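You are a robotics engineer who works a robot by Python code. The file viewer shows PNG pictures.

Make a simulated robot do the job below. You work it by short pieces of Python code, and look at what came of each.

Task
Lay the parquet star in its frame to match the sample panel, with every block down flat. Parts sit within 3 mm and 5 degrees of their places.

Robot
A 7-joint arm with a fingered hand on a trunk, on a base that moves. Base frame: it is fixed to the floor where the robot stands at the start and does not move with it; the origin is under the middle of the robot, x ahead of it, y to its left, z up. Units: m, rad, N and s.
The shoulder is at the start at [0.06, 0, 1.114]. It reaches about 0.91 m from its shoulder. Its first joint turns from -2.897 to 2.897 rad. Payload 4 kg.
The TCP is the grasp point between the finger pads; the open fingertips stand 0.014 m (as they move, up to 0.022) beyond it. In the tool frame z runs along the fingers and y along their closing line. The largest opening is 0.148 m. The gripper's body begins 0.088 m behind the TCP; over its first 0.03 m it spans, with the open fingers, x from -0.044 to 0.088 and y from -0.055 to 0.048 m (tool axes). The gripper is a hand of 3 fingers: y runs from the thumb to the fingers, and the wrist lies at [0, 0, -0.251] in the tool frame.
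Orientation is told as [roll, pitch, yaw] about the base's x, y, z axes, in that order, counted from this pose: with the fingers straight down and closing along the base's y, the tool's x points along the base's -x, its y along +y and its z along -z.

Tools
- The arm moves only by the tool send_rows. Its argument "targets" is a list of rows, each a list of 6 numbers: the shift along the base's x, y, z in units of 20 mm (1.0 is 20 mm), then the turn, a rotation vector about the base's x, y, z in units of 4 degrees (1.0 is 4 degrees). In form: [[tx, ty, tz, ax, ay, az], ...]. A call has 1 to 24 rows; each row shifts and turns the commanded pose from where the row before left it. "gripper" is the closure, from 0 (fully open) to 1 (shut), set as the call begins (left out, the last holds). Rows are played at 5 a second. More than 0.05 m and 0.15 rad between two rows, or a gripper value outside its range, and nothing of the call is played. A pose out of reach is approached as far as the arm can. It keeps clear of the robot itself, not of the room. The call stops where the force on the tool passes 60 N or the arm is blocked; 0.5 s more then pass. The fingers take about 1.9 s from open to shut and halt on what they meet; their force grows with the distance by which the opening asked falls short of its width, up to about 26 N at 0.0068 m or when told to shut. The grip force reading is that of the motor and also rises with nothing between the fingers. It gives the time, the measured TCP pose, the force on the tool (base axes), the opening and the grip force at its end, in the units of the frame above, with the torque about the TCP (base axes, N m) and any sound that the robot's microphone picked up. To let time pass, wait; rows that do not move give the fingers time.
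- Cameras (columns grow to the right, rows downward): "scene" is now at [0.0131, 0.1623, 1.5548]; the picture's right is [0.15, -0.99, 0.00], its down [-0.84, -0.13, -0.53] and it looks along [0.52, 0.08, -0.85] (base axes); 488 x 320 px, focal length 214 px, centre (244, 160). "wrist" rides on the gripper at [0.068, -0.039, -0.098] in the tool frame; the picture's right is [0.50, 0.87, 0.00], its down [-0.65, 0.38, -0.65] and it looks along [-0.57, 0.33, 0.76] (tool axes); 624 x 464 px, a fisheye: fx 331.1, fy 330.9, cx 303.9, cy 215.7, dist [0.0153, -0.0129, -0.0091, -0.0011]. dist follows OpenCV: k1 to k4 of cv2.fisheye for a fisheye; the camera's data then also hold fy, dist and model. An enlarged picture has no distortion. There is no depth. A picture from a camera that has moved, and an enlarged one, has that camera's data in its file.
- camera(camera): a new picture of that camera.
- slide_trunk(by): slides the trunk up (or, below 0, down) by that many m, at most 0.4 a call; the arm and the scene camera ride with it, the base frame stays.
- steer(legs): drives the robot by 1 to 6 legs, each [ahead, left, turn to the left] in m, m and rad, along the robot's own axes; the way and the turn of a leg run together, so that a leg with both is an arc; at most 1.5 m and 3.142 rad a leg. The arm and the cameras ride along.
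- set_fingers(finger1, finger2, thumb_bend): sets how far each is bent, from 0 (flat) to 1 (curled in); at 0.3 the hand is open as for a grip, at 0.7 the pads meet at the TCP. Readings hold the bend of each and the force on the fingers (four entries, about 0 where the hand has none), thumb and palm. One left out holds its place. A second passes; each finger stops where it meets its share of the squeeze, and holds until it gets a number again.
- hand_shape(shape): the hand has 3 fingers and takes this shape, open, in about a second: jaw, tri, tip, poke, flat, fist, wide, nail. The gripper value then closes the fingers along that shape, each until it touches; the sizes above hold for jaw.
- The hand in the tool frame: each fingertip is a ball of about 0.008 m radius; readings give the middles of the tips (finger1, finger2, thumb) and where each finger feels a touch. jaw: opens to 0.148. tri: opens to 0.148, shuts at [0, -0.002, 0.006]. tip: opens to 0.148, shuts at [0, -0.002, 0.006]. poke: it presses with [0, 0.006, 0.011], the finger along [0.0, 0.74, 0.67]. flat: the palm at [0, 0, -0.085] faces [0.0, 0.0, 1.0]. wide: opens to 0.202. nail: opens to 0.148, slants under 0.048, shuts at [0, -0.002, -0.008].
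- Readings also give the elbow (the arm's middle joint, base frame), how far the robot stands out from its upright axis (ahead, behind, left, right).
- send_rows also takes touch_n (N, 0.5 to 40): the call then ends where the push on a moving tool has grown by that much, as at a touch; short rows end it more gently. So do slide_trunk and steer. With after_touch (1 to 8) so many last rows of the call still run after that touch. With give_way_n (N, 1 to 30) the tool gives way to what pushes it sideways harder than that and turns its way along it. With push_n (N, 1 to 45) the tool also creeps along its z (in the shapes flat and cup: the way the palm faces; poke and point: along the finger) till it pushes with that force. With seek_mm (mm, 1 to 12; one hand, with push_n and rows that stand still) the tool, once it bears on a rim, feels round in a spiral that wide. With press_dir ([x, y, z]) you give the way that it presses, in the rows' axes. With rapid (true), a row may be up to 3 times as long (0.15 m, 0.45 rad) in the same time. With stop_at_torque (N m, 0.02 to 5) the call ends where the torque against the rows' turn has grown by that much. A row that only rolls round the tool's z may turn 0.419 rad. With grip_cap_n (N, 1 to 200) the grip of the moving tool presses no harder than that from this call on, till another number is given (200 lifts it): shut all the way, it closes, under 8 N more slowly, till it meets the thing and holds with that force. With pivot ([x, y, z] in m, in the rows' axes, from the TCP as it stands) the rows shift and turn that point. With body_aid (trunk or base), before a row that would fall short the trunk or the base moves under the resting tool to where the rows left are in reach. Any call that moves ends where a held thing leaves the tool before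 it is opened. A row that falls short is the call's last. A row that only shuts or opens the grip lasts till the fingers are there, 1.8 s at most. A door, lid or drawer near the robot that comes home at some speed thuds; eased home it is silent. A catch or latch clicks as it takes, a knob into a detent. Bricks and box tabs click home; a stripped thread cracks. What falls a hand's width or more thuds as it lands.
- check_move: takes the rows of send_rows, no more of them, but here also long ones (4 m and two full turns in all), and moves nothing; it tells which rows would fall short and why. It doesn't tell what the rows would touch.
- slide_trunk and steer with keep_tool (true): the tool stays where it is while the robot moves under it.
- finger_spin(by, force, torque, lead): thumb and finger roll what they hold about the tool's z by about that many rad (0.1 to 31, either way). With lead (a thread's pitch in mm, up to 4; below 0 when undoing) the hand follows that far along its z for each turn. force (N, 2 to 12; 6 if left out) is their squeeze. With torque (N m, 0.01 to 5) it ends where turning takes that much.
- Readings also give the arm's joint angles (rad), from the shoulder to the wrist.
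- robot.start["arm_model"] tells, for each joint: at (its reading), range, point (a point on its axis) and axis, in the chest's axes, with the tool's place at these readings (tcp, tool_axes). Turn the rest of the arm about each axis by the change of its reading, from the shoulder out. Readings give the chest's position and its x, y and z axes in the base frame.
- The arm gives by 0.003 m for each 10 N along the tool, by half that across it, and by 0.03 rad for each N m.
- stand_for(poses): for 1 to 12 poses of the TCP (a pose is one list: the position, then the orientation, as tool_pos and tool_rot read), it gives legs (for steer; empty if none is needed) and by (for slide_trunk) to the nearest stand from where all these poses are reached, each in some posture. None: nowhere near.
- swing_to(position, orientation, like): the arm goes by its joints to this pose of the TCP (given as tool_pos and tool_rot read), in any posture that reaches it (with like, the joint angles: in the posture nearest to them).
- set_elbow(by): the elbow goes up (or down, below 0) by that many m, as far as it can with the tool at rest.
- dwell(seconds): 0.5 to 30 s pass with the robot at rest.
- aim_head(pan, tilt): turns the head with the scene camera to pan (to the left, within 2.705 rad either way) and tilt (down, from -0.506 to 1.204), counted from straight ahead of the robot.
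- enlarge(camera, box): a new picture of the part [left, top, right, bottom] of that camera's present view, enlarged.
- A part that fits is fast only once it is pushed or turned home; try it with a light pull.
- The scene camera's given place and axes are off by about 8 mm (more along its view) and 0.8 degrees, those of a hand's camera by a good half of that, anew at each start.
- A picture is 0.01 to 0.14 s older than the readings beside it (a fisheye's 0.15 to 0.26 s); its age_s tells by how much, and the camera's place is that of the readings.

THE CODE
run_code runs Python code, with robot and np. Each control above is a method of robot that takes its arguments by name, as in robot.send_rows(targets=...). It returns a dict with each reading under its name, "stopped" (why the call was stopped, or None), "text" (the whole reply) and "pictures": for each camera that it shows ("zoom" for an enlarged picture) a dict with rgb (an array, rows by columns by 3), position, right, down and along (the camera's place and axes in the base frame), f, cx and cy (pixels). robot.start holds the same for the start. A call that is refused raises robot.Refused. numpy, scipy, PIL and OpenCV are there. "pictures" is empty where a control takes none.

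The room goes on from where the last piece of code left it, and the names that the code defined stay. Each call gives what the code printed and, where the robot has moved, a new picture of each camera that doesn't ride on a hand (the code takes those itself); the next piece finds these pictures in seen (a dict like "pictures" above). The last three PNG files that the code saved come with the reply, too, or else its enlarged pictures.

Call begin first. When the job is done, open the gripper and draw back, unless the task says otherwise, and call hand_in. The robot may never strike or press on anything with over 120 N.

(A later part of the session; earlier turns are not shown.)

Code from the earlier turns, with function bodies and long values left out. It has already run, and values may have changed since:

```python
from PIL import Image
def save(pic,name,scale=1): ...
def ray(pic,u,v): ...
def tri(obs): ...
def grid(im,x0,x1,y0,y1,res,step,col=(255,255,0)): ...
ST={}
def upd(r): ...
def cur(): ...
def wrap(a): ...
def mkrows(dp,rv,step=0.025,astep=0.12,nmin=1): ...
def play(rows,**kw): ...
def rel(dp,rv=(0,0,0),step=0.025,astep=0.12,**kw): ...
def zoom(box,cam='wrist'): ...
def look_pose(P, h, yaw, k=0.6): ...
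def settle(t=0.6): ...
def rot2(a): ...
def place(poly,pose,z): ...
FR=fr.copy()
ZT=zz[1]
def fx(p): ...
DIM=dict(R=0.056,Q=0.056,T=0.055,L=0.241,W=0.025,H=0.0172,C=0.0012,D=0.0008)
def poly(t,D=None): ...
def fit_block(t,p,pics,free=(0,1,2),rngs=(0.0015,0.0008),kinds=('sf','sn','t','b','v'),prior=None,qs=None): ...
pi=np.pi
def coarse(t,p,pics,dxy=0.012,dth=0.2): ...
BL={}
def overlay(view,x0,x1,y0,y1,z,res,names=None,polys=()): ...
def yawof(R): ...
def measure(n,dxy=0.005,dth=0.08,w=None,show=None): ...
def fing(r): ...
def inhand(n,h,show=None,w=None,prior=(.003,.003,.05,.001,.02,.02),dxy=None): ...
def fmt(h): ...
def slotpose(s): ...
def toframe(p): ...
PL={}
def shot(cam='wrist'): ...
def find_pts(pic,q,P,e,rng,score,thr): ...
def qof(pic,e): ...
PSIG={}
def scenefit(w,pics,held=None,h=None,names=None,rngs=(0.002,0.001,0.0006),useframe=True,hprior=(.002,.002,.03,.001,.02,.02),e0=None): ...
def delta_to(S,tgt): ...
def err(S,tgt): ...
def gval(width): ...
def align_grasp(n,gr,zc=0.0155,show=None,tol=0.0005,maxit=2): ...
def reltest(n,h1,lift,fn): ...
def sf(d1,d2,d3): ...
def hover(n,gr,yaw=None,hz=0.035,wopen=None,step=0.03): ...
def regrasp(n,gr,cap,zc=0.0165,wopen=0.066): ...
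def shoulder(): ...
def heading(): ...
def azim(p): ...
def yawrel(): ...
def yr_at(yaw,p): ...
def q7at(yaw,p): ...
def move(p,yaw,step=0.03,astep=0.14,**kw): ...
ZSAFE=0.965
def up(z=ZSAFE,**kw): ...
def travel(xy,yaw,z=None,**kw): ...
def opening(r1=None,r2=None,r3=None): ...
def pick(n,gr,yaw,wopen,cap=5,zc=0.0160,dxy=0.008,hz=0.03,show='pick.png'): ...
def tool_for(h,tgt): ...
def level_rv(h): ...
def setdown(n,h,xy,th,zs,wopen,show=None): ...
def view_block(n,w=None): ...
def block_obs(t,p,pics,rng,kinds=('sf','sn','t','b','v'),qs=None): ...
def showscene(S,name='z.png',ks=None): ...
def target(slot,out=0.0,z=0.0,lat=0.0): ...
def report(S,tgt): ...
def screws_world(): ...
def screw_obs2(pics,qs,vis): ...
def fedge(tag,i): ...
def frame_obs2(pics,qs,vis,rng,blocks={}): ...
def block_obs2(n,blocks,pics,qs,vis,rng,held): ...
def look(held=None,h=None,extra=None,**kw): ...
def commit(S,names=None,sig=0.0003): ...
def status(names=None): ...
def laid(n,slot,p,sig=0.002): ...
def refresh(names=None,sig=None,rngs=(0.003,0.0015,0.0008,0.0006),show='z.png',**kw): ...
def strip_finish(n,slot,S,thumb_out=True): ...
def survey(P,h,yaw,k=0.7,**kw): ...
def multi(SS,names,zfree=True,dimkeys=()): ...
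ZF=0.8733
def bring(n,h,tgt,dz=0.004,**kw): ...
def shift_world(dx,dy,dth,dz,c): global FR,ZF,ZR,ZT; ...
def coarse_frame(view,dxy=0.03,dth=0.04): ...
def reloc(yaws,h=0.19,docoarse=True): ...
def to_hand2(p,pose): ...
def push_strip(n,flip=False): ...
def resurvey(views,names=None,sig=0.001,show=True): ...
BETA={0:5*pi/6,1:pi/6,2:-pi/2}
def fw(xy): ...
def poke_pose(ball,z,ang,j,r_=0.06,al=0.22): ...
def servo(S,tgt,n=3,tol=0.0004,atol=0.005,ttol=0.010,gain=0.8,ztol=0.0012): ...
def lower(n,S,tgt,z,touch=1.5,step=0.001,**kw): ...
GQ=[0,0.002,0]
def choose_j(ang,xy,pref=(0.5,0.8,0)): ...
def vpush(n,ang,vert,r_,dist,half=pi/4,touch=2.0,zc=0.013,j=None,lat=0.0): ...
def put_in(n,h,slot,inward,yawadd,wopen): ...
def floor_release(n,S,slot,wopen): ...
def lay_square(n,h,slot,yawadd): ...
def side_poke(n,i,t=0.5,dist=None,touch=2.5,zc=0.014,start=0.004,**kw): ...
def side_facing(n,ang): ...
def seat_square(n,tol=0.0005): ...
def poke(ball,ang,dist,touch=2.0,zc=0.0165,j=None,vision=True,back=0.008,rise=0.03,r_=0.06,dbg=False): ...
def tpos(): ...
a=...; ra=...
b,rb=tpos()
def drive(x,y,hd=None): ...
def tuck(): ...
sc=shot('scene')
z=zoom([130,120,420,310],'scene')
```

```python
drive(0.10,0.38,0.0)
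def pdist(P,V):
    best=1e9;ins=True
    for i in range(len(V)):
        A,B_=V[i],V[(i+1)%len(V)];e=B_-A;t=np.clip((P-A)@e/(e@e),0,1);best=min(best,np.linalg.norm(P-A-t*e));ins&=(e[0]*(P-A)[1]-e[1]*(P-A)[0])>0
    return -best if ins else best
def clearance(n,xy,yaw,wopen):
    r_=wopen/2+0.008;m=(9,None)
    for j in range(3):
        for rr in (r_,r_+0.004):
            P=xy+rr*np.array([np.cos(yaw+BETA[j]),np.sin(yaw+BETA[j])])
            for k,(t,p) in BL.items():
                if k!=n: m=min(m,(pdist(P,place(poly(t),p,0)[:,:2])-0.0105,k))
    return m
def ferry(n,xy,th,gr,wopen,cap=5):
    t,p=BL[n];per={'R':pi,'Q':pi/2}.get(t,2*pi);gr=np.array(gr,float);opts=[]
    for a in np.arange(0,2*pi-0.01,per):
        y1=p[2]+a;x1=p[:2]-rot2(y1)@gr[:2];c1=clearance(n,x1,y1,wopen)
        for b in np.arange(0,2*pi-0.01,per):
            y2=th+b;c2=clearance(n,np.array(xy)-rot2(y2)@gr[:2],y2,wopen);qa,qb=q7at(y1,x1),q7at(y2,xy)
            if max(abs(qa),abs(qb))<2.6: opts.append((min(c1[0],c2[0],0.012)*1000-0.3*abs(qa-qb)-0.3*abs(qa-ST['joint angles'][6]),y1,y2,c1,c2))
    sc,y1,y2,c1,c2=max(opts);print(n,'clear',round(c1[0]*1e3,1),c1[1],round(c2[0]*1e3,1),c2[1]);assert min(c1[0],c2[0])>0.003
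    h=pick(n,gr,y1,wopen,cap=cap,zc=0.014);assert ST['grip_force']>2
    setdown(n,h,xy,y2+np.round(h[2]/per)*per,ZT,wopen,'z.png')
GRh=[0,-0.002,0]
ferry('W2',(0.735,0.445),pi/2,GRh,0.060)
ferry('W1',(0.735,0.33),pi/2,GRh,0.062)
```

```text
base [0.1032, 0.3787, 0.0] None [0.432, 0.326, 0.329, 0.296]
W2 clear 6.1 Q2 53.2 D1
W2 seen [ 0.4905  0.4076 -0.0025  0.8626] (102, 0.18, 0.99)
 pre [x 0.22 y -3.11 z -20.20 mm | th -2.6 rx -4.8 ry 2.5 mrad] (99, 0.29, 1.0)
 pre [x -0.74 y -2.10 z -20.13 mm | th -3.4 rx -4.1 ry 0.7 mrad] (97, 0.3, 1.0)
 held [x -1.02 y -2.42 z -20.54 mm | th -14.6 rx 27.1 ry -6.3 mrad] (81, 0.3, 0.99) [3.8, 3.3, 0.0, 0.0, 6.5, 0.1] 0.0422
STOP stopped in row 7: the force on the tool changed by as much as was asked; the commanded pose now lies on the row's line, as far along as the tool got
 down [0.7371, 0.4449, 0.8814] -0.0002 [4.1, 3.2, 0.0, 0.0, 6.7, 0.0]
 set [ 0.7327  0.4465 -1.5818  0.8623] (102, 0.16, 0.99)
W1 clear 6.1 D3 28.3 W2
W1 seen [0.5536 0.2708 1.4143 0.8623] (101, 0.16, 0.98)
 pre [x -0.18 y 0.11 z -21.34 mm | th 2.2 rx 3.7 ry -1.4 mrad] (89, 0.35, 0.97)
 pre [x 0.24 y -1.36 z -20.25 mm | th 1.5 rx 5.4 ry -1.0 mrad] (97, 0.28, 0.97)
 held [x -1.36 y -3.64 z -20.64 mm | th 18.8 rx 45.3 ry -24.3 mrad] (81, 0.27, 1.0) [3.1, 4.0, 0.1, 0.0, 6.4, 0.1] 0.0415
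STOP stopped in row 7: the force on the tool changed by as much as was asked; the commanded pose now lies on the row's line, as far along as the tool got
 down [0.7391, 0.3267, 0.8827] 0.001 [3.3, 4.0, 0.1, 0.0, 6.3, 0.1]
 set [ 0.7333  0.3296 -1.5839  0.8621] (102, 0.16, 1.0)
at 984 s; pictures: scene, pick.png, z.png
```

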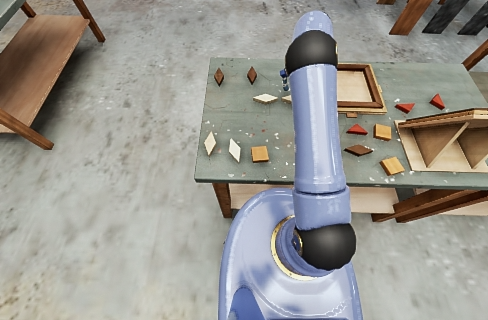

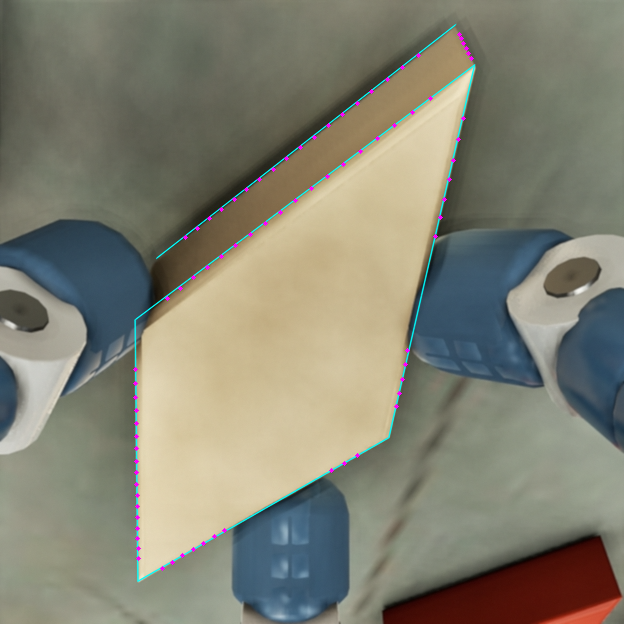

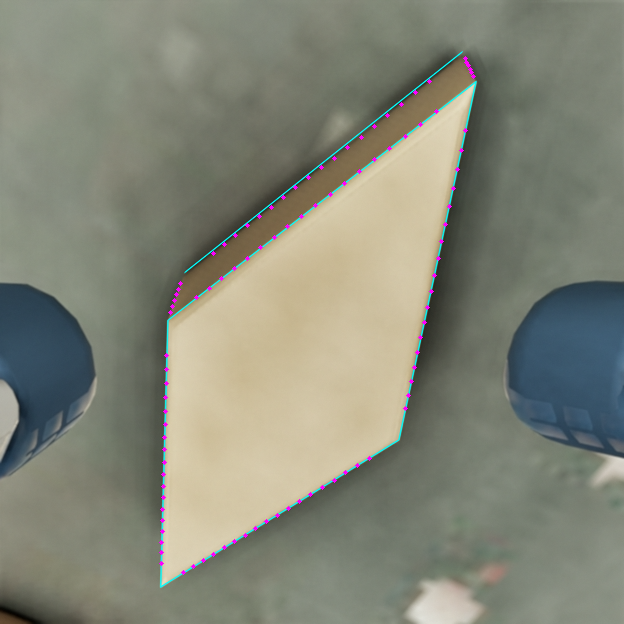

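```python
ferry('W3',(0.735,0.56),pi/2,GRh,0.060)
ferry('Q2',(0.69,0.657),0.0,GQ,0.078,6)
ferry('W4',(0.645,0.56),pi/2,GRh,0.060)
ferry('D3',(0.645,0.445),pi/2,GRh,0.060)
ferry('D4',(0.645,0.33),pi/2,GRh,0.060)
up(1.0)
```

```text
W3 clear 20.5 Q2 25.6 W2
W3 seen [0.488  0.5669 0.3125 0.8626] (102, 0.19, 1.0)
 pre [x 0.52 y -2.35 z -19.78 mm | th -2.7 rx 3.5 ry -3.7 mrad] (97, 0.26, 1.0)
 held [x 0.28 y -2.85 z -19.99 mm | th 14.5 rx 41.6 ry -6.7 mrad] (81, 0.28, 1.0) [3.2, 3.9, 0.0, 0.0, 6.1, 0.0] 0.0439
STOP stopped in row 7: the force on the tool changed by as much as was asked; the commanded pose now lies on the row's line, as far along as the tool got
 down [0.7387, 0.56, 0.8814] 0.0004 [3.0, 4.2, 0.1, 0.0, 6.2, 0.1]
 set [ 0.7347  0.5613 -1.5546  0.862 ] (102, 0.15, 0.99)
Q2 clear 92.0 D3 27.4 W3
Q2 seen [0.4739 0.4763 0.1126 0.8613] (78, 0.34, 1.0)
 pre [x -0.10 y 1.97 z -20.13 mm | th 5.8 rx -3.3 ry -1.7 mrad] (100, 0.59, 1.0)
 held [x 0.88 y 3.39 z -19.83 mm | th 7.3 rx -2.7 ry -31.3 mrad] (19, 0.4, 1.0) [4.1, 4.1, 0.0, 0.1, 2.8, 0.0] 0.0326
STOP stopped in row 6: the force on the tool changed by as much as was asked; the commanded pose now lies on the row's line, as far along as the tool got
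 down [0.6877, 0.6537, 0.8814] 0.0005 [4.9, 5.0, 0.0, 0.0, 2.7, 0.0]
 set [ 0.6888  0.6602 -0.0219  0.8621] (37, 0.86, 1.0)
W4 clear 99.5 Q2 26.1 Q2
W4 seen [ 0.5141  0.657  -0.0191  0.8627] (102, 0.24, 1.0)
 pre [x -0.71 y -3.26 z -21.60 mm | th 0.4 rx 0.4 ry -3.9 mrad] (101, 0.27, 1.0)
 pre [x 0.68 y -1.97 z -20.19 mm | th 0.5 rx 0.2 ry -4.1 mrad] (98, 0.27, 1.0)
 held [x 0.78 y -2.92 z -19.85 mm | th 31.0 rx 38.4 ry -14.3 mrad] (80, 0.28, 1.0) [3.1, 3.4, 0.0, 0.0, 6.0, 0.1] 0.0444
STOP stopped in row 8: the force on the tool changed by as much as was asked; the commanded pose now lies on the row's line, as far along as the tool got
 down [0.6465, 0.5615, 0.882] 0.0011 [2.3, 3.8, 0.0, 0.0, 6.1, 0.0]
 set [ 0.6417  0.5611 -1.5591  0.8623] (102, 0.21, 0.98)
D3 clear 76.7 D4 28.2 W4
D3 seen [0.4808 0.2864 1.6336 0.8637] (96, 0.3, 0.98)
 pre [x -0.34 y -1.48 z -19.98 mm | th 3.5 rx -1.1 ry 4.4 mrad] (95, 0.26, 0.95)
 held [x 0.54 y -2.19 z -19.65 mm | th -25.1 rx 21.0 ry -5.9 mrad] (79, 0.2, 1.0) [3.5, 3.5, 0.0, 0.1, 6.4, 0.0] 0.0427
STOP stopped in row 7: the force on the tool changed by as much as was asked; the commanded pose now lies on the row's line, as far along as the tool got
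 down [0.6459, 0.4433, 0.8813] 0.0006 [3.7, 3.6, 0.0, 0.0, 6.5, 0.0]
 set [ 0.6439  0.4441 -1.5712  0.8626] (102, 0.24, 0.97)
D4 clear 42.3 T2 25.7 D3
D4 seen [0.4949 0.1147 1.4872 0.8624] (96, 0.24, 0.99)
 pre [x 0.77 y -3.00 z -20.99 mm | th -0.2 rx -3.7 ry 4.8 mrad] (98, 0.36, 0.92)
 pre [x -0.21 y -1.59 z -20.77 mm | th -1.5 rx -3.4 ry 3.3 mrad] (97, 0.31, 0.95)
 held [x 0.25 y -2.77 z -20.30 mm | th -18.9 rx 19.8 ry 11.9 mrad] (81, 0.33, 1.0) [3.6, 3.1, 0.1, 0.0, 6.2, 0.0] 0.0447
STOP stopped in row 6: the force on the tool changed by as much as was asked; the commanded pose now lies on the row's line, as far along as the tool got
 down [0.6475, 0.3288, 0.8812] -0.0002 [3.5, 3.4, 0.1, 0.1, 6.3, 0.0]
 set [ 0.6427  0.3295 -1.5668  0.8626] (102, 0.2, 1.0)
at 1116 s; pictures: scene, pick.png, z.png
```

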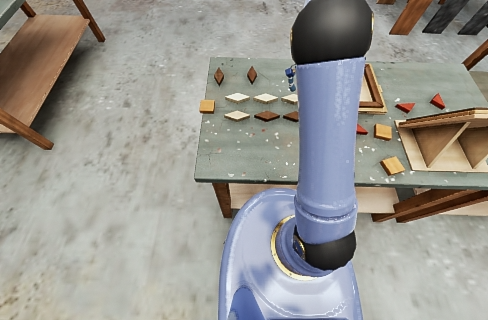

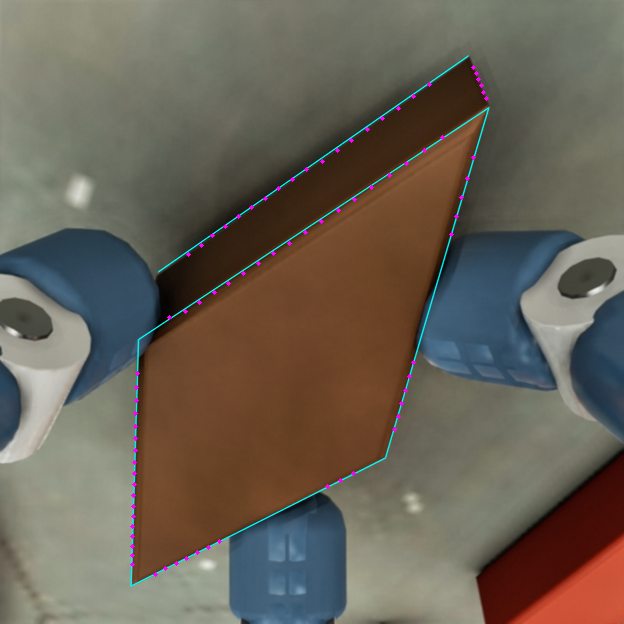

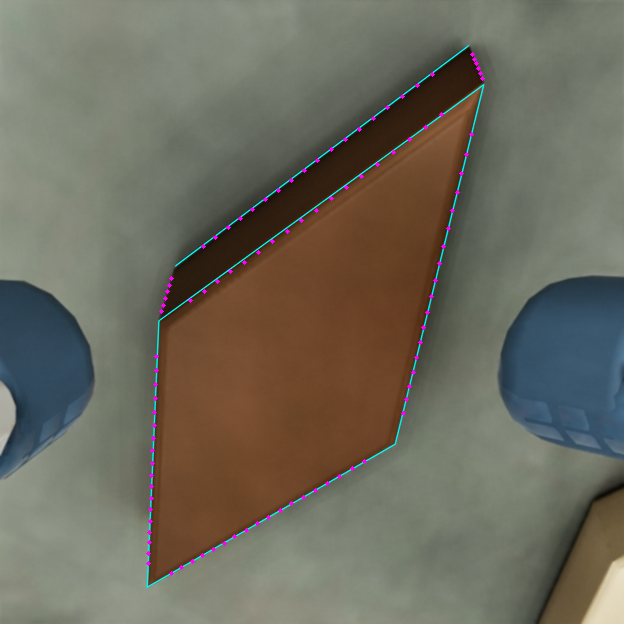

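```python
p=BL['Q2'][1];t,R=look_pose(p[:2],0.08,0.3,0.7);move(t,0.3,gripper=gval(0.11));settle()
w=shot();save(w,'w.png');p=coarse('Q',p,[w,zoom([150,0,460,310])],0.02,0.3);BL['Q2'][1]=p
p,st,v=measure('Q2',0.003,0.05,show='z.png');BL['Q2'][1]=p;print(p.round(4),st)
for Qd in (0.055,0.0555,0.056,0.0565):
    DIM['Q']=Qd;pp,st,ob=fit_block('Q',p,v[1:],free=(0,1,2,3),prior=[.01,.01,.2,.005,1,1]);print(Qd,pp[3].round(4),st)
DIM['Q']=0.05525
```

```text
[ 0.6885  0.6826 -0.0275  0.8621  0.      0.    ] (120, 1.03, 1.0)
0.055 0.8628 (120, 1.09, 1.0)
0.0555 0.8614 (120, 0.95, 1.0)
0.056 0.86 (120, 0.85, 1.0)
0.0565 0.8586 (120, 0.83, 1.0)
at 1120 s; pictures: scene, w.png, z.png
```

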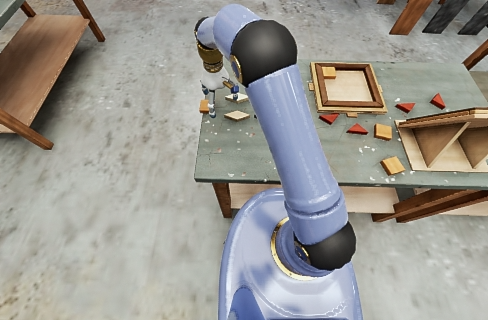

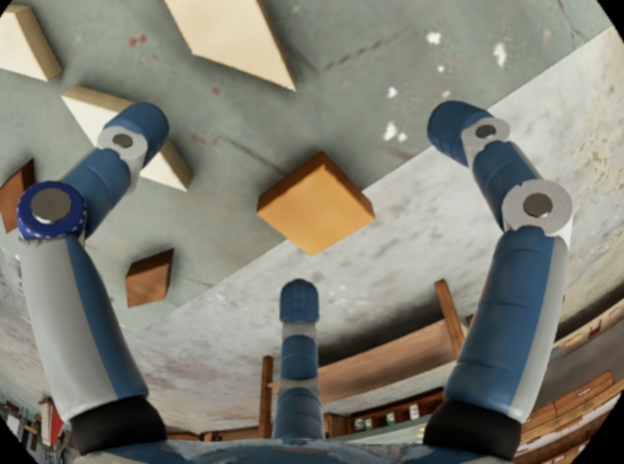

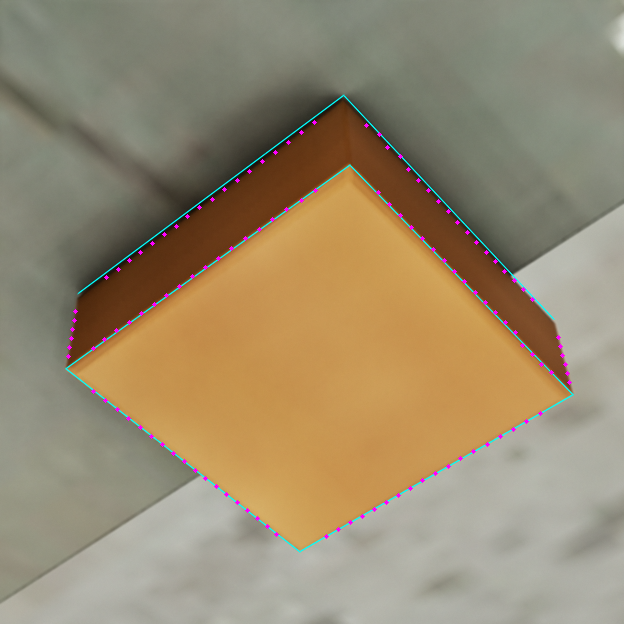

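```python
GQ2=np.array([0,-0.0236,0.]);QOPEN=(0.032,0.032,0.064)
def pickQ(n,yaw,cap=6,zc=0.0145,gr=GQ2,show='pick.png'):
    p=BL[n][1];up();move([*(p[:2]-rot2(yaw)@gr[:2]),max(ZSAFE,ST['tool_pos'][2]-0.03)],yaw,grip_cap_n=cap);opening(*QOPEN)
    move([*(p[:2]-rot2(yaw)@gr[:2]),p[3]+0.052],yaw,step=0.015);settle(0.5);print(ST['fingertips'])
    p,st,v=measure(n,0.008,0.1);BL[n][1]=p;print(n,'seen',p[:4].round(4),st);assert st and st[2]>0.7
    h,st=align_grasp(n,gr,zc);print(' pre',fmt(h),st);assert st[2]>0.7 and np.abs(h[:2]-gr[:2]).max()<0.003
    r=opening(0.008,0.008,0.044);r=settle(0.5);fing(r)
    h1,st,v=inhand(n,h,show,dxy=0.004);print(' grip',fmt(h1),st);return h1
h=pickQ('Q2',BL['Q2'][1][2]+pi)
```

```text
[[0.03, 0.0175, 0.0061], [-0.0301, 0.0174, 0.0055], [-0.0002, -0.0691, 0.0065]]
Q2 seen [ 0.6891  0.6825 -0.026   0.862 ] (96, 0.16, 1.0)
 pre [x -0.54 y -23.63 z -19.86 mm | th -5.3 rx -0.1 ry -0.2 mrad] (102, 0.16, 1.0)
{'tool_pos': [0.6881, 0.6586, 0.8823], 'tool_rot': [0.0, 0.002, 3.122], 'force': [0.7, 1.2, 2.6], 'gripper_width': 0.0575, 'grip_force': 6.1, 'bend': [0.57, 0.56, 0.49], 'finger forces': [2.5, 3.1, 0.0, 0.0, 6.3, 0.0], 'fingertips': [[0.025, 0.0182, 0.0098], [-0.0276, 0.0173, 0.01], [-0.0001, -0.0498, 0.0061]], 'touch': [[0.0252, 0.011, 0.007], [-0.0262, 0.0113, 0.009], [-0.0001, -0.0449, 0.0069]]}
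 grip [x 0.51 y -21.41 z -20.93 mm | th -19.5 rx -32.0 ry -25.5 mrad] (54, 0.21, 1.0)
at 1135 s; pictures: scene, pick.png
```

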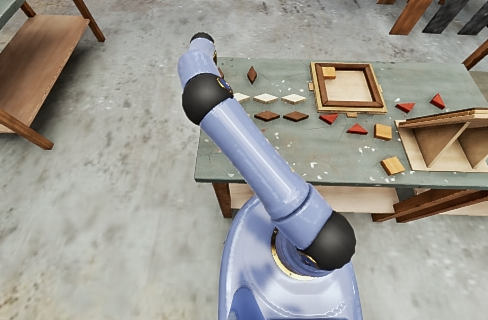

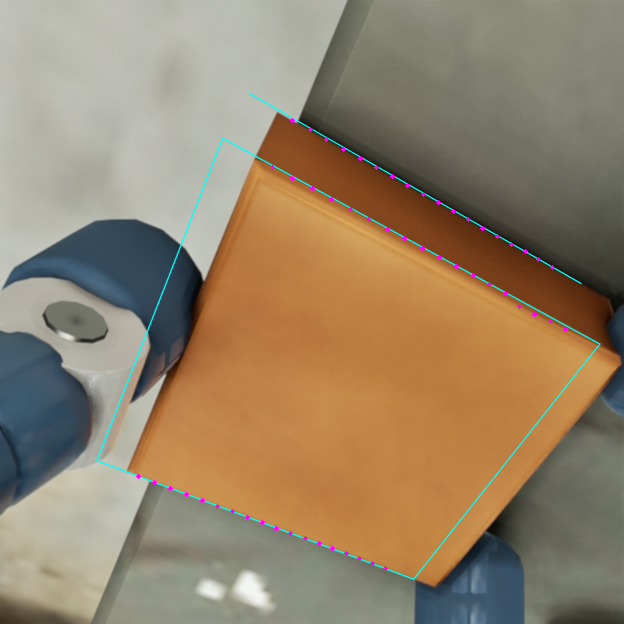

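```python
opening(0.036,0.036,0.064);rel([0,0,0.03],step=0.006);settle(0.5);BL['Q2'][1]=np.r_[BL['Q2'][1][:3]+[0,-0.004,0],ZT+0.001,0,0]
p,st,v=measure('Q2',0.01,0.1);BL['Q2'][1]=p;print(p.round(4),st)
GQ2=np.array([0,-0.027,0.]);QOPEN=(0.021,0.021,0.064)
def pickQ(n,yaw,cap=6,zc=0.0145,gr=None,show='pick.png'):
    gr=GQ2 if gr is None else gr
    p=BL[n][1];up();move([*(p[:2]-rot2(yaw)@gr[:2]),max(ZSAFE,ST['tool_pos'][2]-0.03)],yaw,grip_cap_n=cap);opening(*QOPEN)
    move([*(p[:2]-rot2(yaw)@gr[:2]),p[3]+0.052],yaw,step=0.015);settle(0.5);print(ST['fingertips'])
    p,st,v=measure(n,0.008,0.1);BL[n][1]=p;print(n,'seen',p[:4].round(4),st);assert st and st[2]>0.7
    h,st=align_grasp(n,gr,zc);print(' pre',fmt(h),st,ST['finger forces']);assert st[2]>0.7 and np.abs(h[:2]-gr[:2]).max()<0.003
    r=opening(None,None,0.040);r=settle(0.5);fing(r);h[1]+=0.005
    h1,st,v=inhand(n,h,show,dxy=0.006);print(' grip',fmt(h1),st);return h1
h=pickQ('Q2',BL['Q2'][1][2]+(pi if np.cos(BL['Q2'][1][2])>0 else 0))
```

```text
[0.6895 0.6761 3.1059 0.8616 0.     0.    ] (95, 0.19, 1.0)
[[0.0176, 0.0103, 0.0061], [-0.0187, 0.0105, 0.005], [0.0, -0.0674, 0.0061]]
Q2 seen [0.6876 0.6755 3.1043 0.8621] (102, 0.17, 1.0)
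 pre [x -0.77 y -26.95 z -20.67 mm | th 3.8 rx -1.5 ry 1.3 mrad] (95, 0.2, 0.99) [0.0, 0.0, 0.0, 0.0, 0.0, 0.0]
{'tool_pos': [0.6868, 0.6487, 0.8829], 'tool_rot': [0.0, 0.001, 3.103], 'force': [-0.2, 0.2, 0.2], 'gripper_width': 0.0545, 'grip_force': 7.0, 'bend': [0.62, 0.63, 0.48], 'finger forces': [3.0, 3.6, 0.1, 0.1, 6.8, 0.1], 'fingertips': [[0.0183, 0.0116, 0.0061], [-0.0174, 0.0123, 0.0058], [0.0, -0.0554, 0.008]], 'touch': [[0.0183, 0.0058, 0.0058], [-0.0181, 0.0061, 0.0063], [0.0, -0.0505, 0.008]]}
 grip [x -0.83 y -21.83 z -20.98 mm | th 12.1 rx 3.3 ry -12.7 mrad] (84, 0.44, 0.98)
at 1147 s; pictures: scene, pick.png
```

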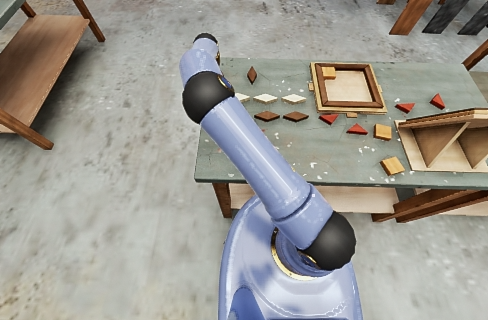

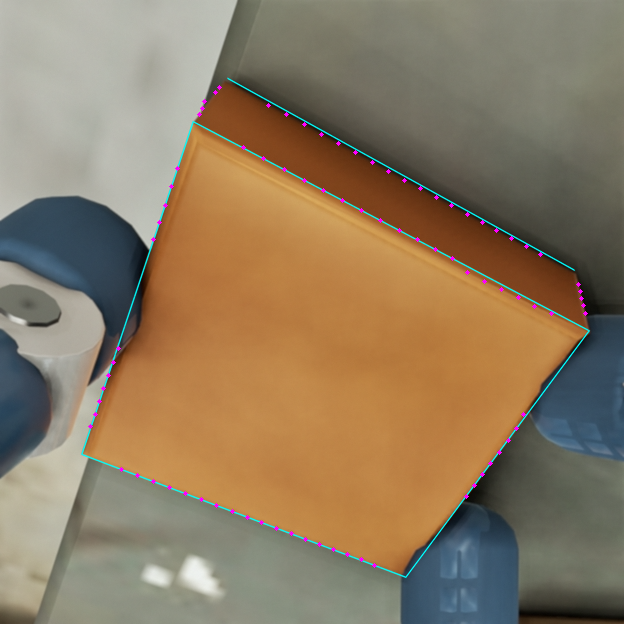

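```python
rel([0,0,0.012],step=0.004);settle(0.5);h,st,v=inhand('Q2',h);print(fmt(h),st,ST['finger forces'])
up(1.0);move([0.55,0.45,1.0],pi)
drive(0.135,0.12,0.0);upd(robot.aim_head(pan=-0.1,tilt=1.0));settle(0.5);h,st,v=inhand('Q2',h);print(fmt(h),st,ST['finger forces'])
def vpush(n,ang,vert,r_,dist,half=pi/4,touch=4.0,zc=0.012,j=None,lat=0.0,extra=0.006):
    d=np.array([np.cos(ang),np.sin(ang)]);off=r_/2-(0.866*r_-0.0075/np.cos(half))/np.tan(half)
    start=lambda:BL[n][1][:2]-d*(vert+off+0.005)+np.array([-d[1],d[0]])*lat
    xy=start();j=choose_j(ang,xy) if j is None else j;yaw=ang+pi-BETA[j]
    travel(xy,yaw,ZF+0.050,gripper=gval(2*r_-0.016));S=look(rngs=(0.002,0.001,0.0006));commit(S,[n]);tp,tR=S['tool'];xy=start()
    dp=np.r_[xy,ZF+zc+0.006]-tp
    r=play(mkrows([dp[0],dp[1],0],[0,0,wrap(yaw-yawof(tR))],0.004)+mkrows([0,0,dp[2]],[0,0,0],0.003),touch_n=2.5)
    if r['stopped']: print('vpush: touched on the way down',r['tool_pos'],r.get('touch'));rel([0,0,0.03],step=0.006);return None
    p1=np.array(r['tool_pos']);r=rel(np.r_[d*(dist+0.005+extra),0],step=0.0023,touch_n=touch);went=(np.array(r['tool_pos'])-p1)[:2]@d
    print(' vpush',j,'went %.1f of %.1f'%(went*1e3,dist*1e3+5),r['finger forces'],r['force'])
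    play(mkrows(np.r_[-d*0.011,0],[0,0,0],0.0025)+mkrows([0,0,0.035],[0,0,0],0.007));return went
def floor_release(n,S,slot,wopen):
    r=play(mkrows([0,0,ZF+0.004-S['p'][3]],[0,0,0],0.003)+mkrows([0,0,-0.007],[0,0,0],0.001),touch_n=1.5);print(' down',r['tool_pos'],round(r['tool_pos'][2]+S['h'][3]-ZF,4),r['finger forces'])
    assert r['tool_pos'][2]+S['h'][3]-ZF<0.003,'stopped high'
    if wopen is None:
        opening(None,None,0.060);y=yawof(cur()[1]);rel([-np.sin(y)*0.003,np.cos(y)*0.003,0])
    else: play([[0]*6]*3,gripper=gval(wopen))
    laid(n,slot,S['p'],0.0015);rel([0,0,0.03],step=0.006)
def lay_square(n,h,slot,yaw):
    s=slotpose(slot);add=np.round(wrap(yaw+h[2]-s[2])/(pi/2))*pi/2
    S,tgt=put_in(n,h,slot,0.037,add,None);floor_release(n,S,slot,None)
    u=s[:2]-FR[:2];ang=np.arctan2(u[1],u[0])
    went=vpush(n,ang,0.0391,0.028,0.0387)
    if went is None: return
    BL[n][1][:2]=target(slot,0.001)[:2];BL[n][1][2]=tgt[2];yaw=ang-pi/6
    if abs(q7at(yaw,s))>2.7: yaw+=0.7*np.sign(q7at(yaw,s))
    PSIG[n]=0.0015;S=survey(s[:2],0.13,yaw,0.6);commit(S,[n]);status([n]);showscene(S);return S
S=lay_square('Q2',h,'Q1',0.0)
```

```text
[x -0.70 y -21.89 z -21.08 mm | th 11.9 rx 0.6 ry -23.9 mrad] (84, 0.48, 0.98) [2.9, 3.8, 0.0, 0.0, 6.7, 0.0]
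base [0.1357, 0.127, -0.002] None [0.541, 0.338, 0.329, 0.32]
[x -0.80 y -21.85 z -21.02 mm | th 10.6 rx 2.9 ry -17.4 mrad] (84, 0.25, 1.0) [2.9, 3.8, 0.0, 0.0, 6.8, 0.0]
dx -1.99 dy -0.70 dz 1.75 | th 2.8 rx 9.5 ry -42.2 [x -0.50 y -21.68 z -21.49 mm | th 18.3 rx 13.0 ry -36.2 mrad] (319, 0.17) (66, 0.41) sd [0.19 0.25 0.18]
dx 0.49 dy -0.20 dz 1.35 | th 3.7 rx 5.0 ry 2.5 [x -0.50 y -21.71 z -21.50 mm | th 18.5 rx 13.0 ry -36.6 mrad] (329, 0.23) (66, 0.36) sd [0.19 0.23 0.17]
STOP stopped in row 14: the force on the tool changed by as much as was asked; the commanded pose now lies on the row's line, as far along as the tool got
 down [0.7684, 0.1621, 0.8937] -0.0011 [2.9, 4.2, 0.1, 0.1, 7.1, 0.1]
STOP stopped in row 22: the force on the tool changed by as much as was asked; the commanded pose now lies on the row's line, as far along as the tool got
 vpush 1 went 47.6 of 43.7 [3.2, 0.1, 0.0, 0.0, 0.7, 0.0] [2.5, -1.6, 1.2]
Q2@Q1 out -0.11 lat 0.81 mm  turn -2.6 mrad
at 1194 s; pictures: scene, z.png
```

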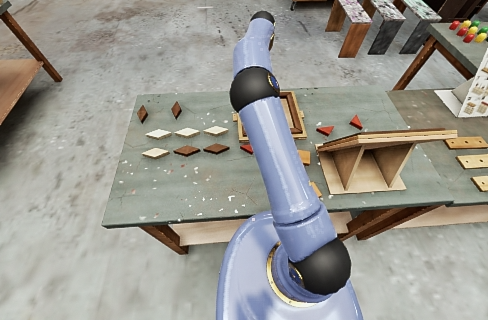

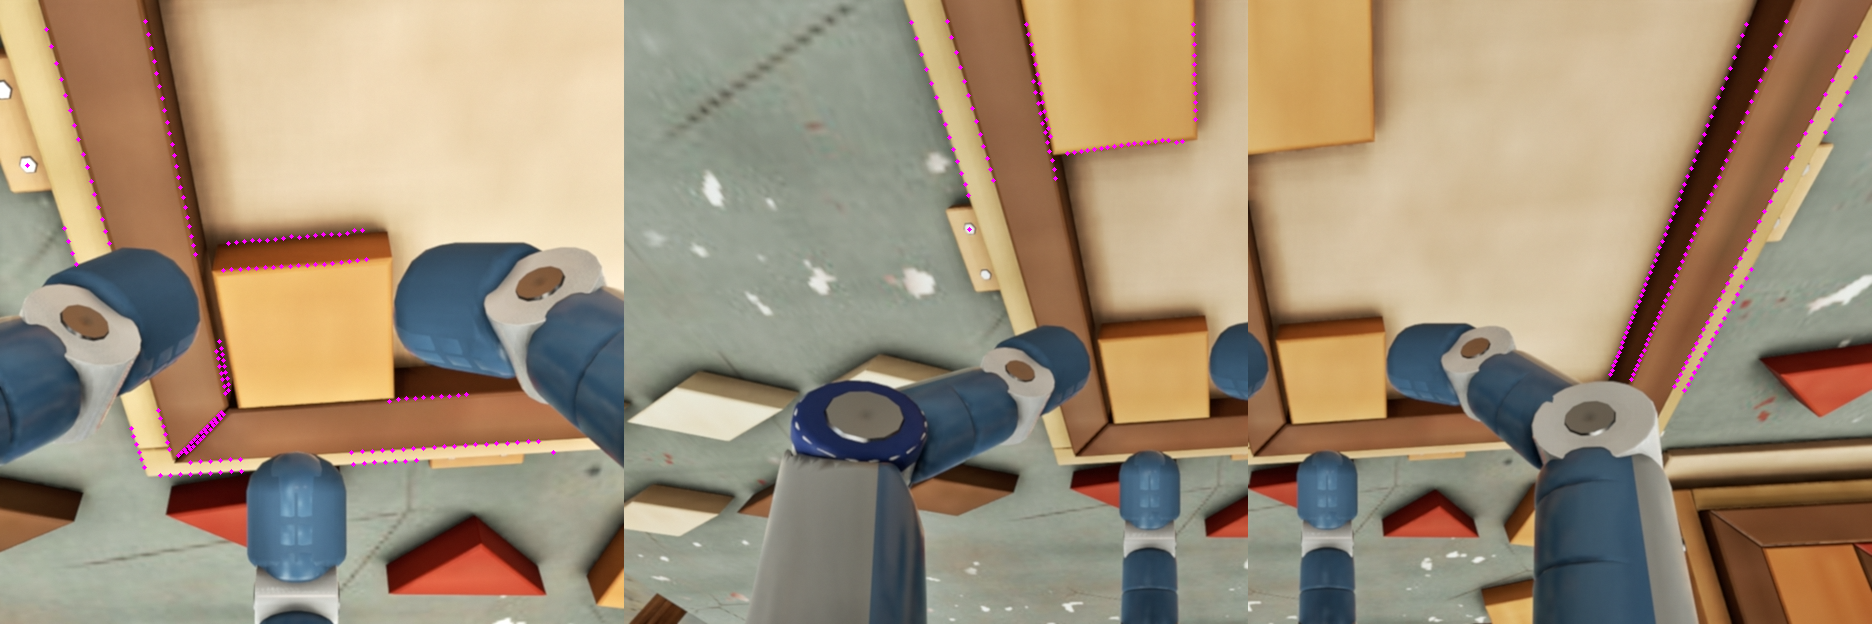

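```python
def survey(P,h,yaw,k=0.7,**kw):
    t,R=look_pose(P,h,yaw,k)
    if abs(q7at(yaw,t))>2.75: yaw+=(abs(q7at(yaw,t))-2.7)*np.sign(q7at(yaw,t));t,R=look_pose(P,h,yaw,k)
    up();move(t,yaw,gripper=gval(0.135));return look(rngs=(0.003,0.0015,0.0008,0.0006),**kw)
n='Q2';ang=FR[2]+pi/2
side_poke(n,side_facing(n,ang),0.5,0.0018+0.004);BL[n][1][:2]+=[0,0.0012]
SS=resurvey([((0.80,0.13),0.17,-pi/6,0.55),((0.79,0.15),0.15,pi/3-0.3,0.55)],sig=0.001)
z_,D_,Pb=multi(SS,list(PL),True,('Q','W'))
```

```text
poke finger 1 went 6.9 mm [0.1, 1.2, 0.1, 0.0, 0.0, 0.0] [-0.2, -1.2, -0.4] tip gave [-1.5  0.3 -0.6]
z 0.87333 {} [0.] 0.18
S1@S1 out 0.48 lat -0.30 mm  turn -0.3 mrad
S4@S3 out -0.01 lat 0.24 mm  turn 2.9 mrad
S2@S0 out 0.44 lat -1.12 mm  turn 1.1 mrad
S3@S2 out 0.36 lat -0.71 mm  turn 2.4 mrad
Q1@Q0 out 0.61 lat -0.03 mm  turn 0.4 mrad
Q2@Q1 out 0.83 lat -0.13 mm  turn -0.6 mrad
z 0.87315 {'Q': np.float64(0.05549), 'W': np.float64(0.02516)} [0.1  0.07 0.04] 0.17
at 1214 s; pictures: scene, s0.png, s1.png
```

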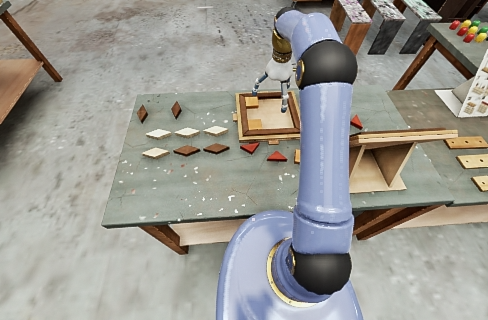

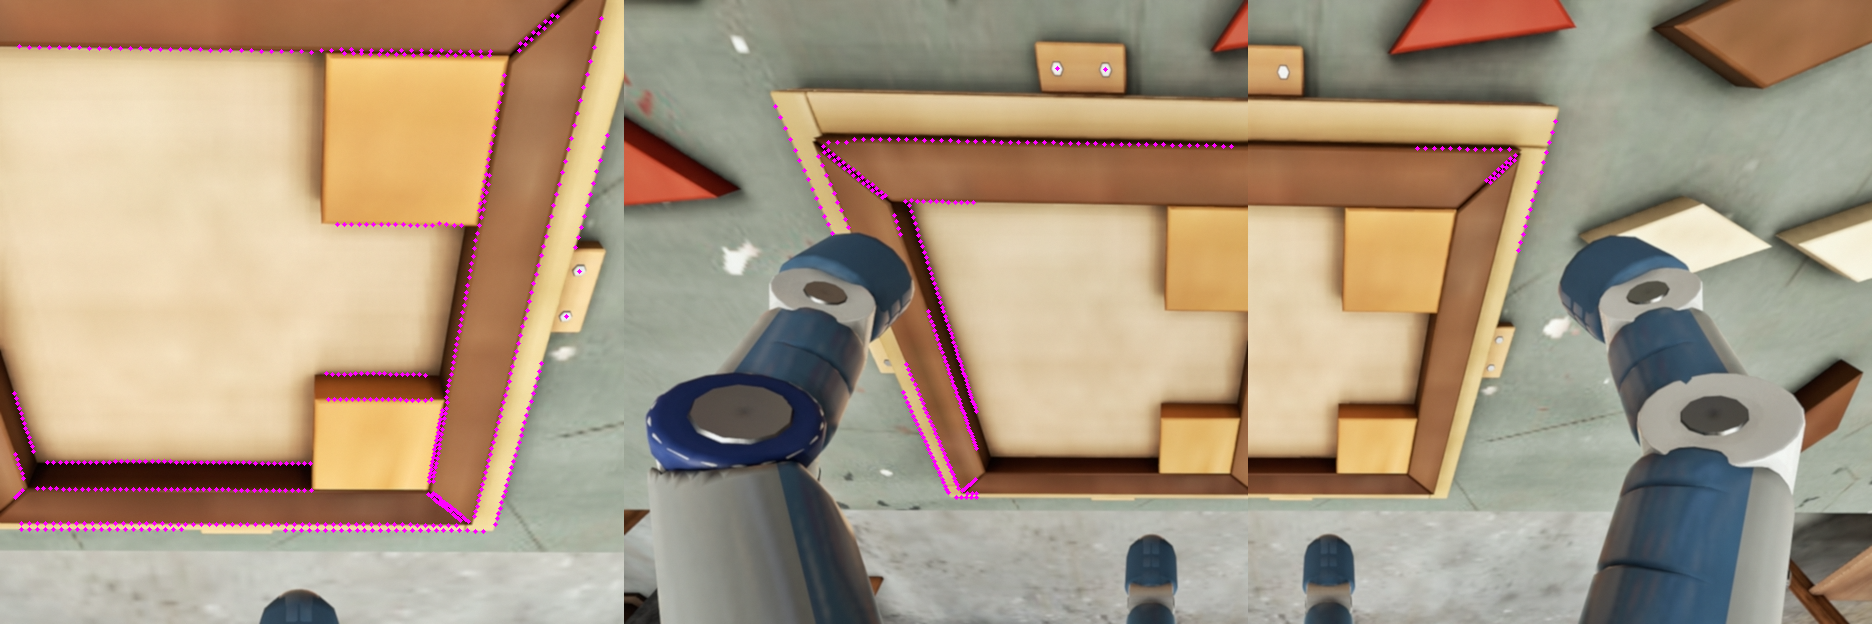

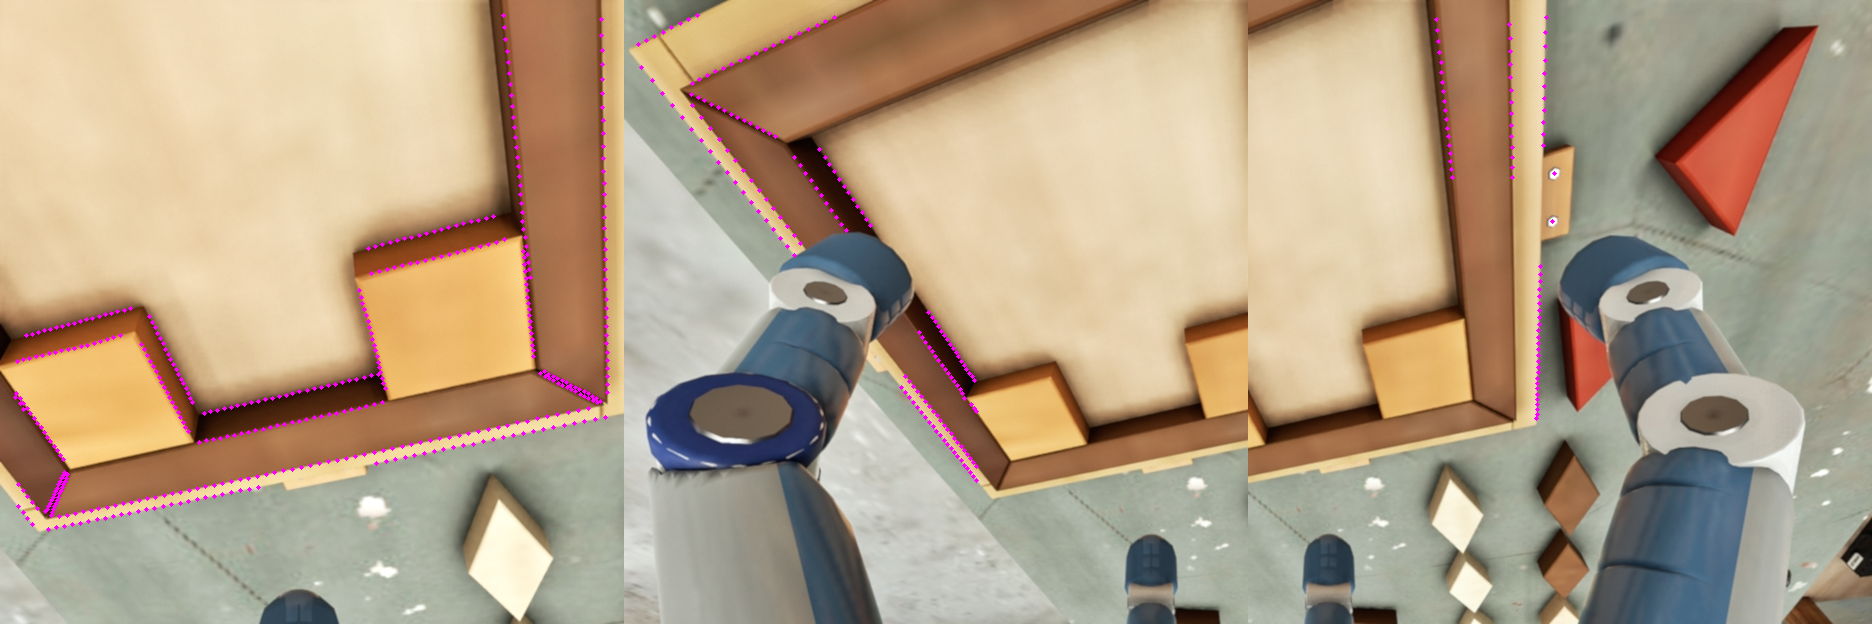

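```python
DIM['Q']=0.05545
up(1.05);move([0.55,0.19,1.06],4*pi/3);settle();wa=shot();za=zoom([130,60,480,410]);save(za,'a.png',1.5)
move([0.62,0.17,1.12],4*pi/3-0.35);settle();wb=shot();zb=zoom([130,60,480,410]);save(zb,'b.png',1.5)
Image.fromarray(grid(overlay([wa,za],0.38,0.68,-0.15,0.15,ZT+0.010,0.0004,names=[]),0.38,0.68,-0.15,0.15,0.0004,0.02,(0,255,255))).save('c.png')
```

```text
at 1223 s; pictures: scene, a.png, b.png, c.png
```

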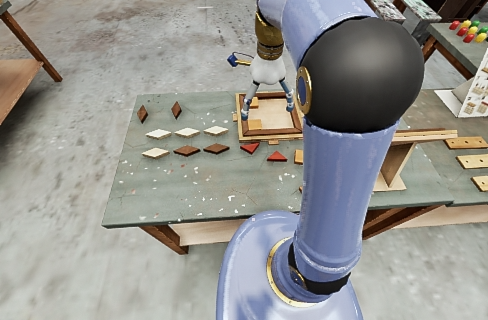

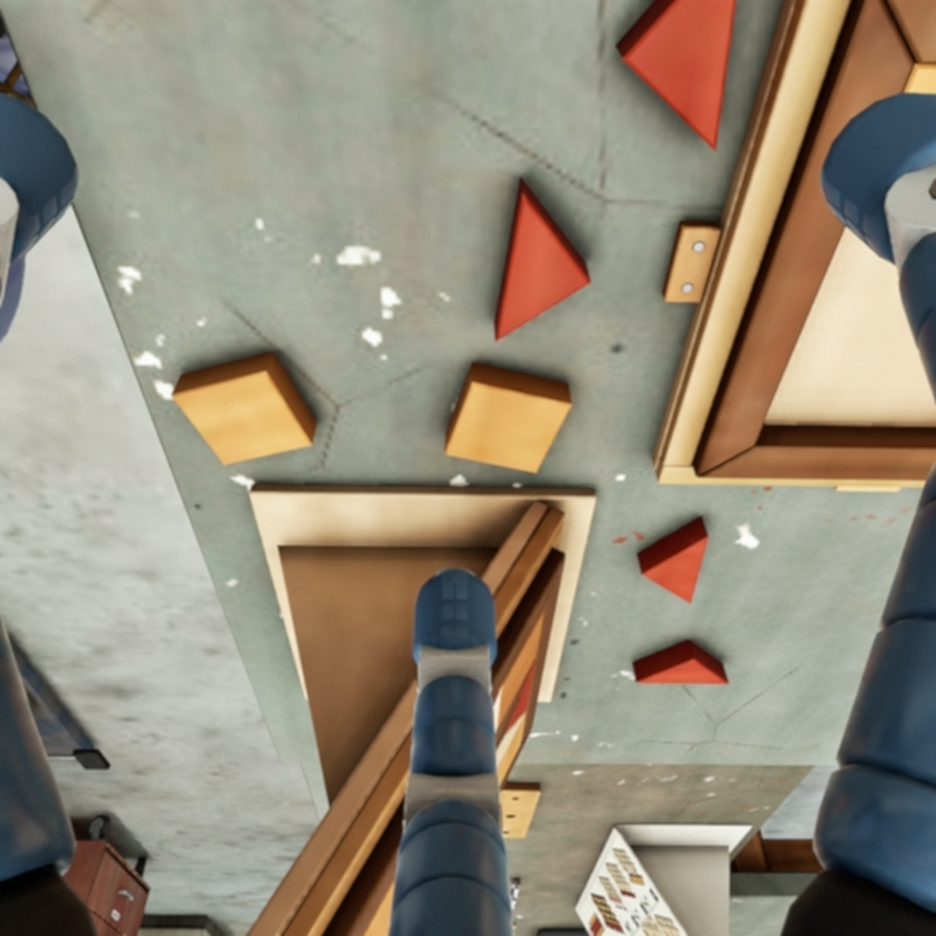

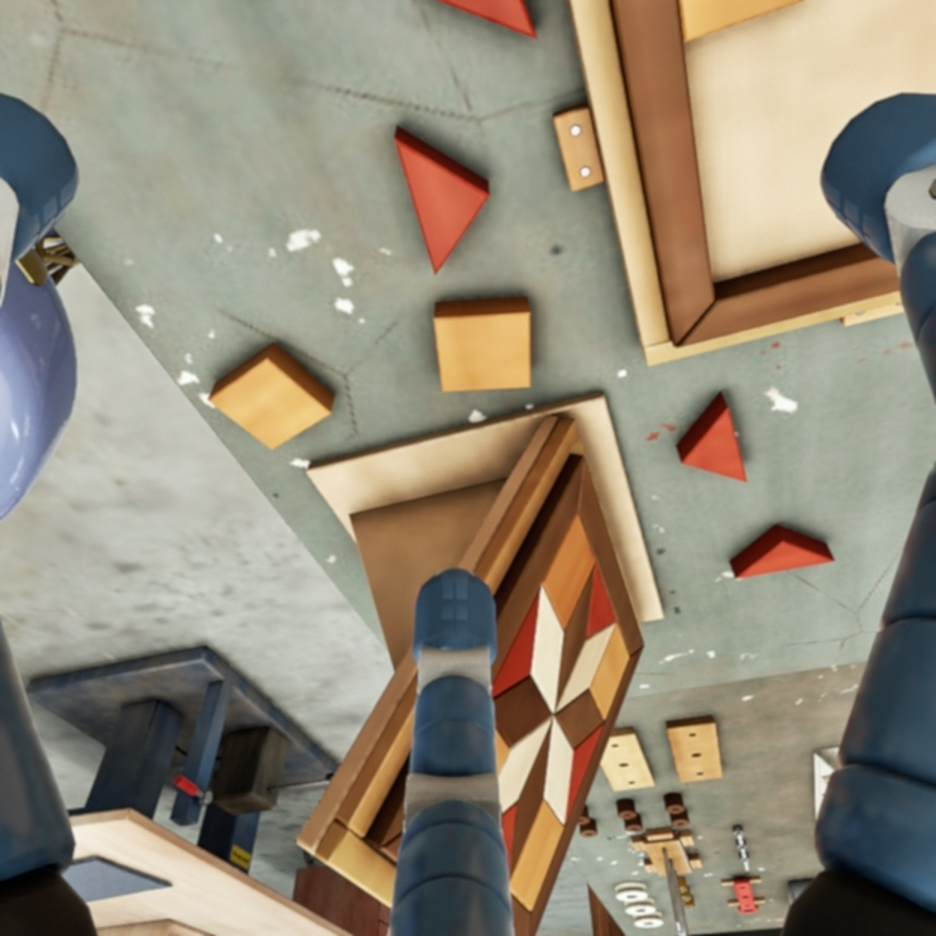

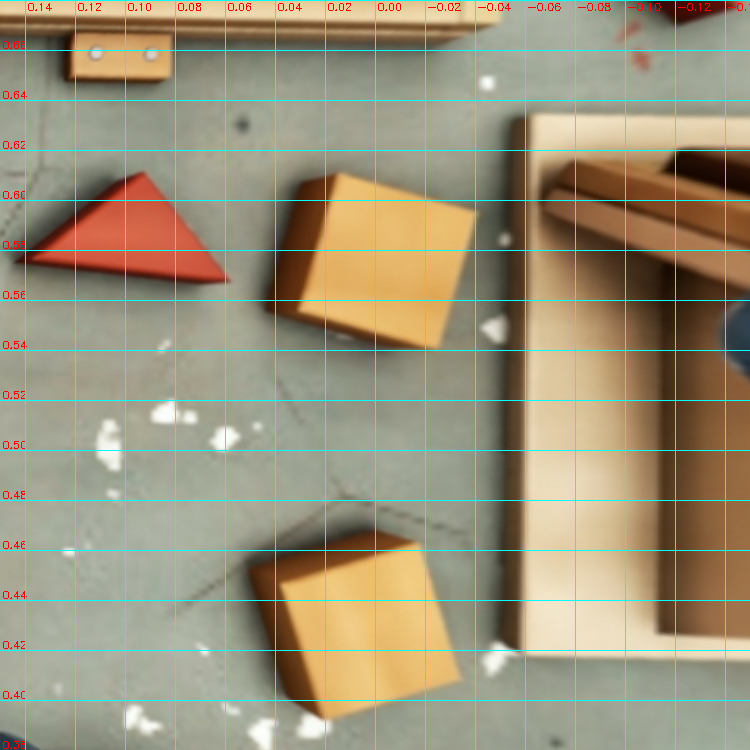

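```python
qa,qb=fx(za),fx(zb)
for a,b in (((535,503),(547,416)),((563,514),(575,421)),((551,549),(570,456))):
    print(tri([(qa,a[0]/1.5,a[1]/1.5),(qb,b[0]/1.5,b[1]/1.5)]))
# top corner of the panel's side, seen in b; edge line seen in a
o=qb['position'];d=ray(qb,298/1.5,843/1.5);nrm=np.cross(ray(qa,535/1.5,503/1.5),ray(qa,250/1.5,932/1.5));print('top back corner',o+d*((qa['position']-o)@nrm)/(d@nrm))
for n in('Q3','Q4','T2'):
    p=coarse(BL[n][0],BL[n][1],[wa,za],0.008,0.1);p,st,ob=fit_block(BL[n][0],p,[za]);BL[n][1]=p;print(n,p[:3].round(4),st)
```

```text
(array([ 0.59555481, -0.05863843,  0.87866807]), [np.float64(0.0006586520281241201), np.float64(0.0006586520281242014)])
(array([ 0.61248581, -0.06409871,  0.88338856]), [np.float64(0.00010416616104710864), np.float64(0.00010416616104726902)])
(array([ 0.60426018, -0.07544388,  0.90144926]), [np.float64(0.00015157269240440285), np.float64(0.00015157269240432866)])
top back corner [ 0.45911579 -0.06006369  1.10966495]
Q3 [ 0.5747  0.0031 -0.2762] (92, 1.29, 0.72)
Q4 [0.4311 0.0098 0.2963] (102, 0.99, 0.89)
T2 [ 0.5874  0.1005 -1.6835] (99, 0.48, 0.79)
at 1223 s; pictures: none, as the robot has not moved
```

```python
yaw=BL['Q4'][1][2]
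move([0.52,0.2,1.0],yaw);move([0.44,0.12,0.97],yaw);opening(*QOPEN)
h=pickQ('Q4',yaw);print(ST['joint angles'])
rel([0,0,0.012],step=0.004);settle(0.5);h,st,v=inhand('Q4',h);print(fmt(h),st,ST['finger forces'])
up();move([0.46,0.13,0.97],yaw);move([0.70,0.13,0.97],0.0)
```

```text
[[0.0181, 0.0099, 0.0059], [-0.0175, 0.0103, 0.0056], [0.0002, -0.068, 0.006]]
Q4 seen [0.4316 0.0109 0.2942 0.8619] (96, 0.25, 1.0)
 pre [x -0.93 y -26.63 z -69.17 mm | th 1.6 rx -1.2 ry -8.2 mrad] (102, 0.2, 1.0) [0.0, 0.0, 0.0, 0.1, 0.0, 0.0]
{'tool_pos': [0.4248, 0.0369, 0.9309], 'tool_rot': [0.001, 0.006, 0.293], 'force': [0.2, -0.3, -0.3], 'gripper_width': 0.0403, 'grip_force': 0.0, 'bend': [0.63, 0.63, 0.52], 'finger forces': [0.0, 0.1, 0.0, 0.0, 0.1, 0.0], 'fingertips': [[0.0181, 0.0099, 0.0059], [-0.0175, 0.0103, 0.0056], [0.0, -0.0423, 0.0062]], 'touch': None}
 grip [x -0.76 y -26.65 z -69.22 mm | th -0.1 rx -2.6 ry -23.2 mrad] (93, 0.23, 1.0)
[-0.052, 0.075, -0.433, 2.56, 0.058, 0.52, -2.292]
[x 2.05 y -26.50 z -73.79 mm | th 11.1 rx -37.3 ry -188.2 mrad] (64, 0.56, 0.91) [0.0, 0.1, 0.1, 0.0, 0.1, 0.1]
at 1243 s; pictures: scene, pick.png
```

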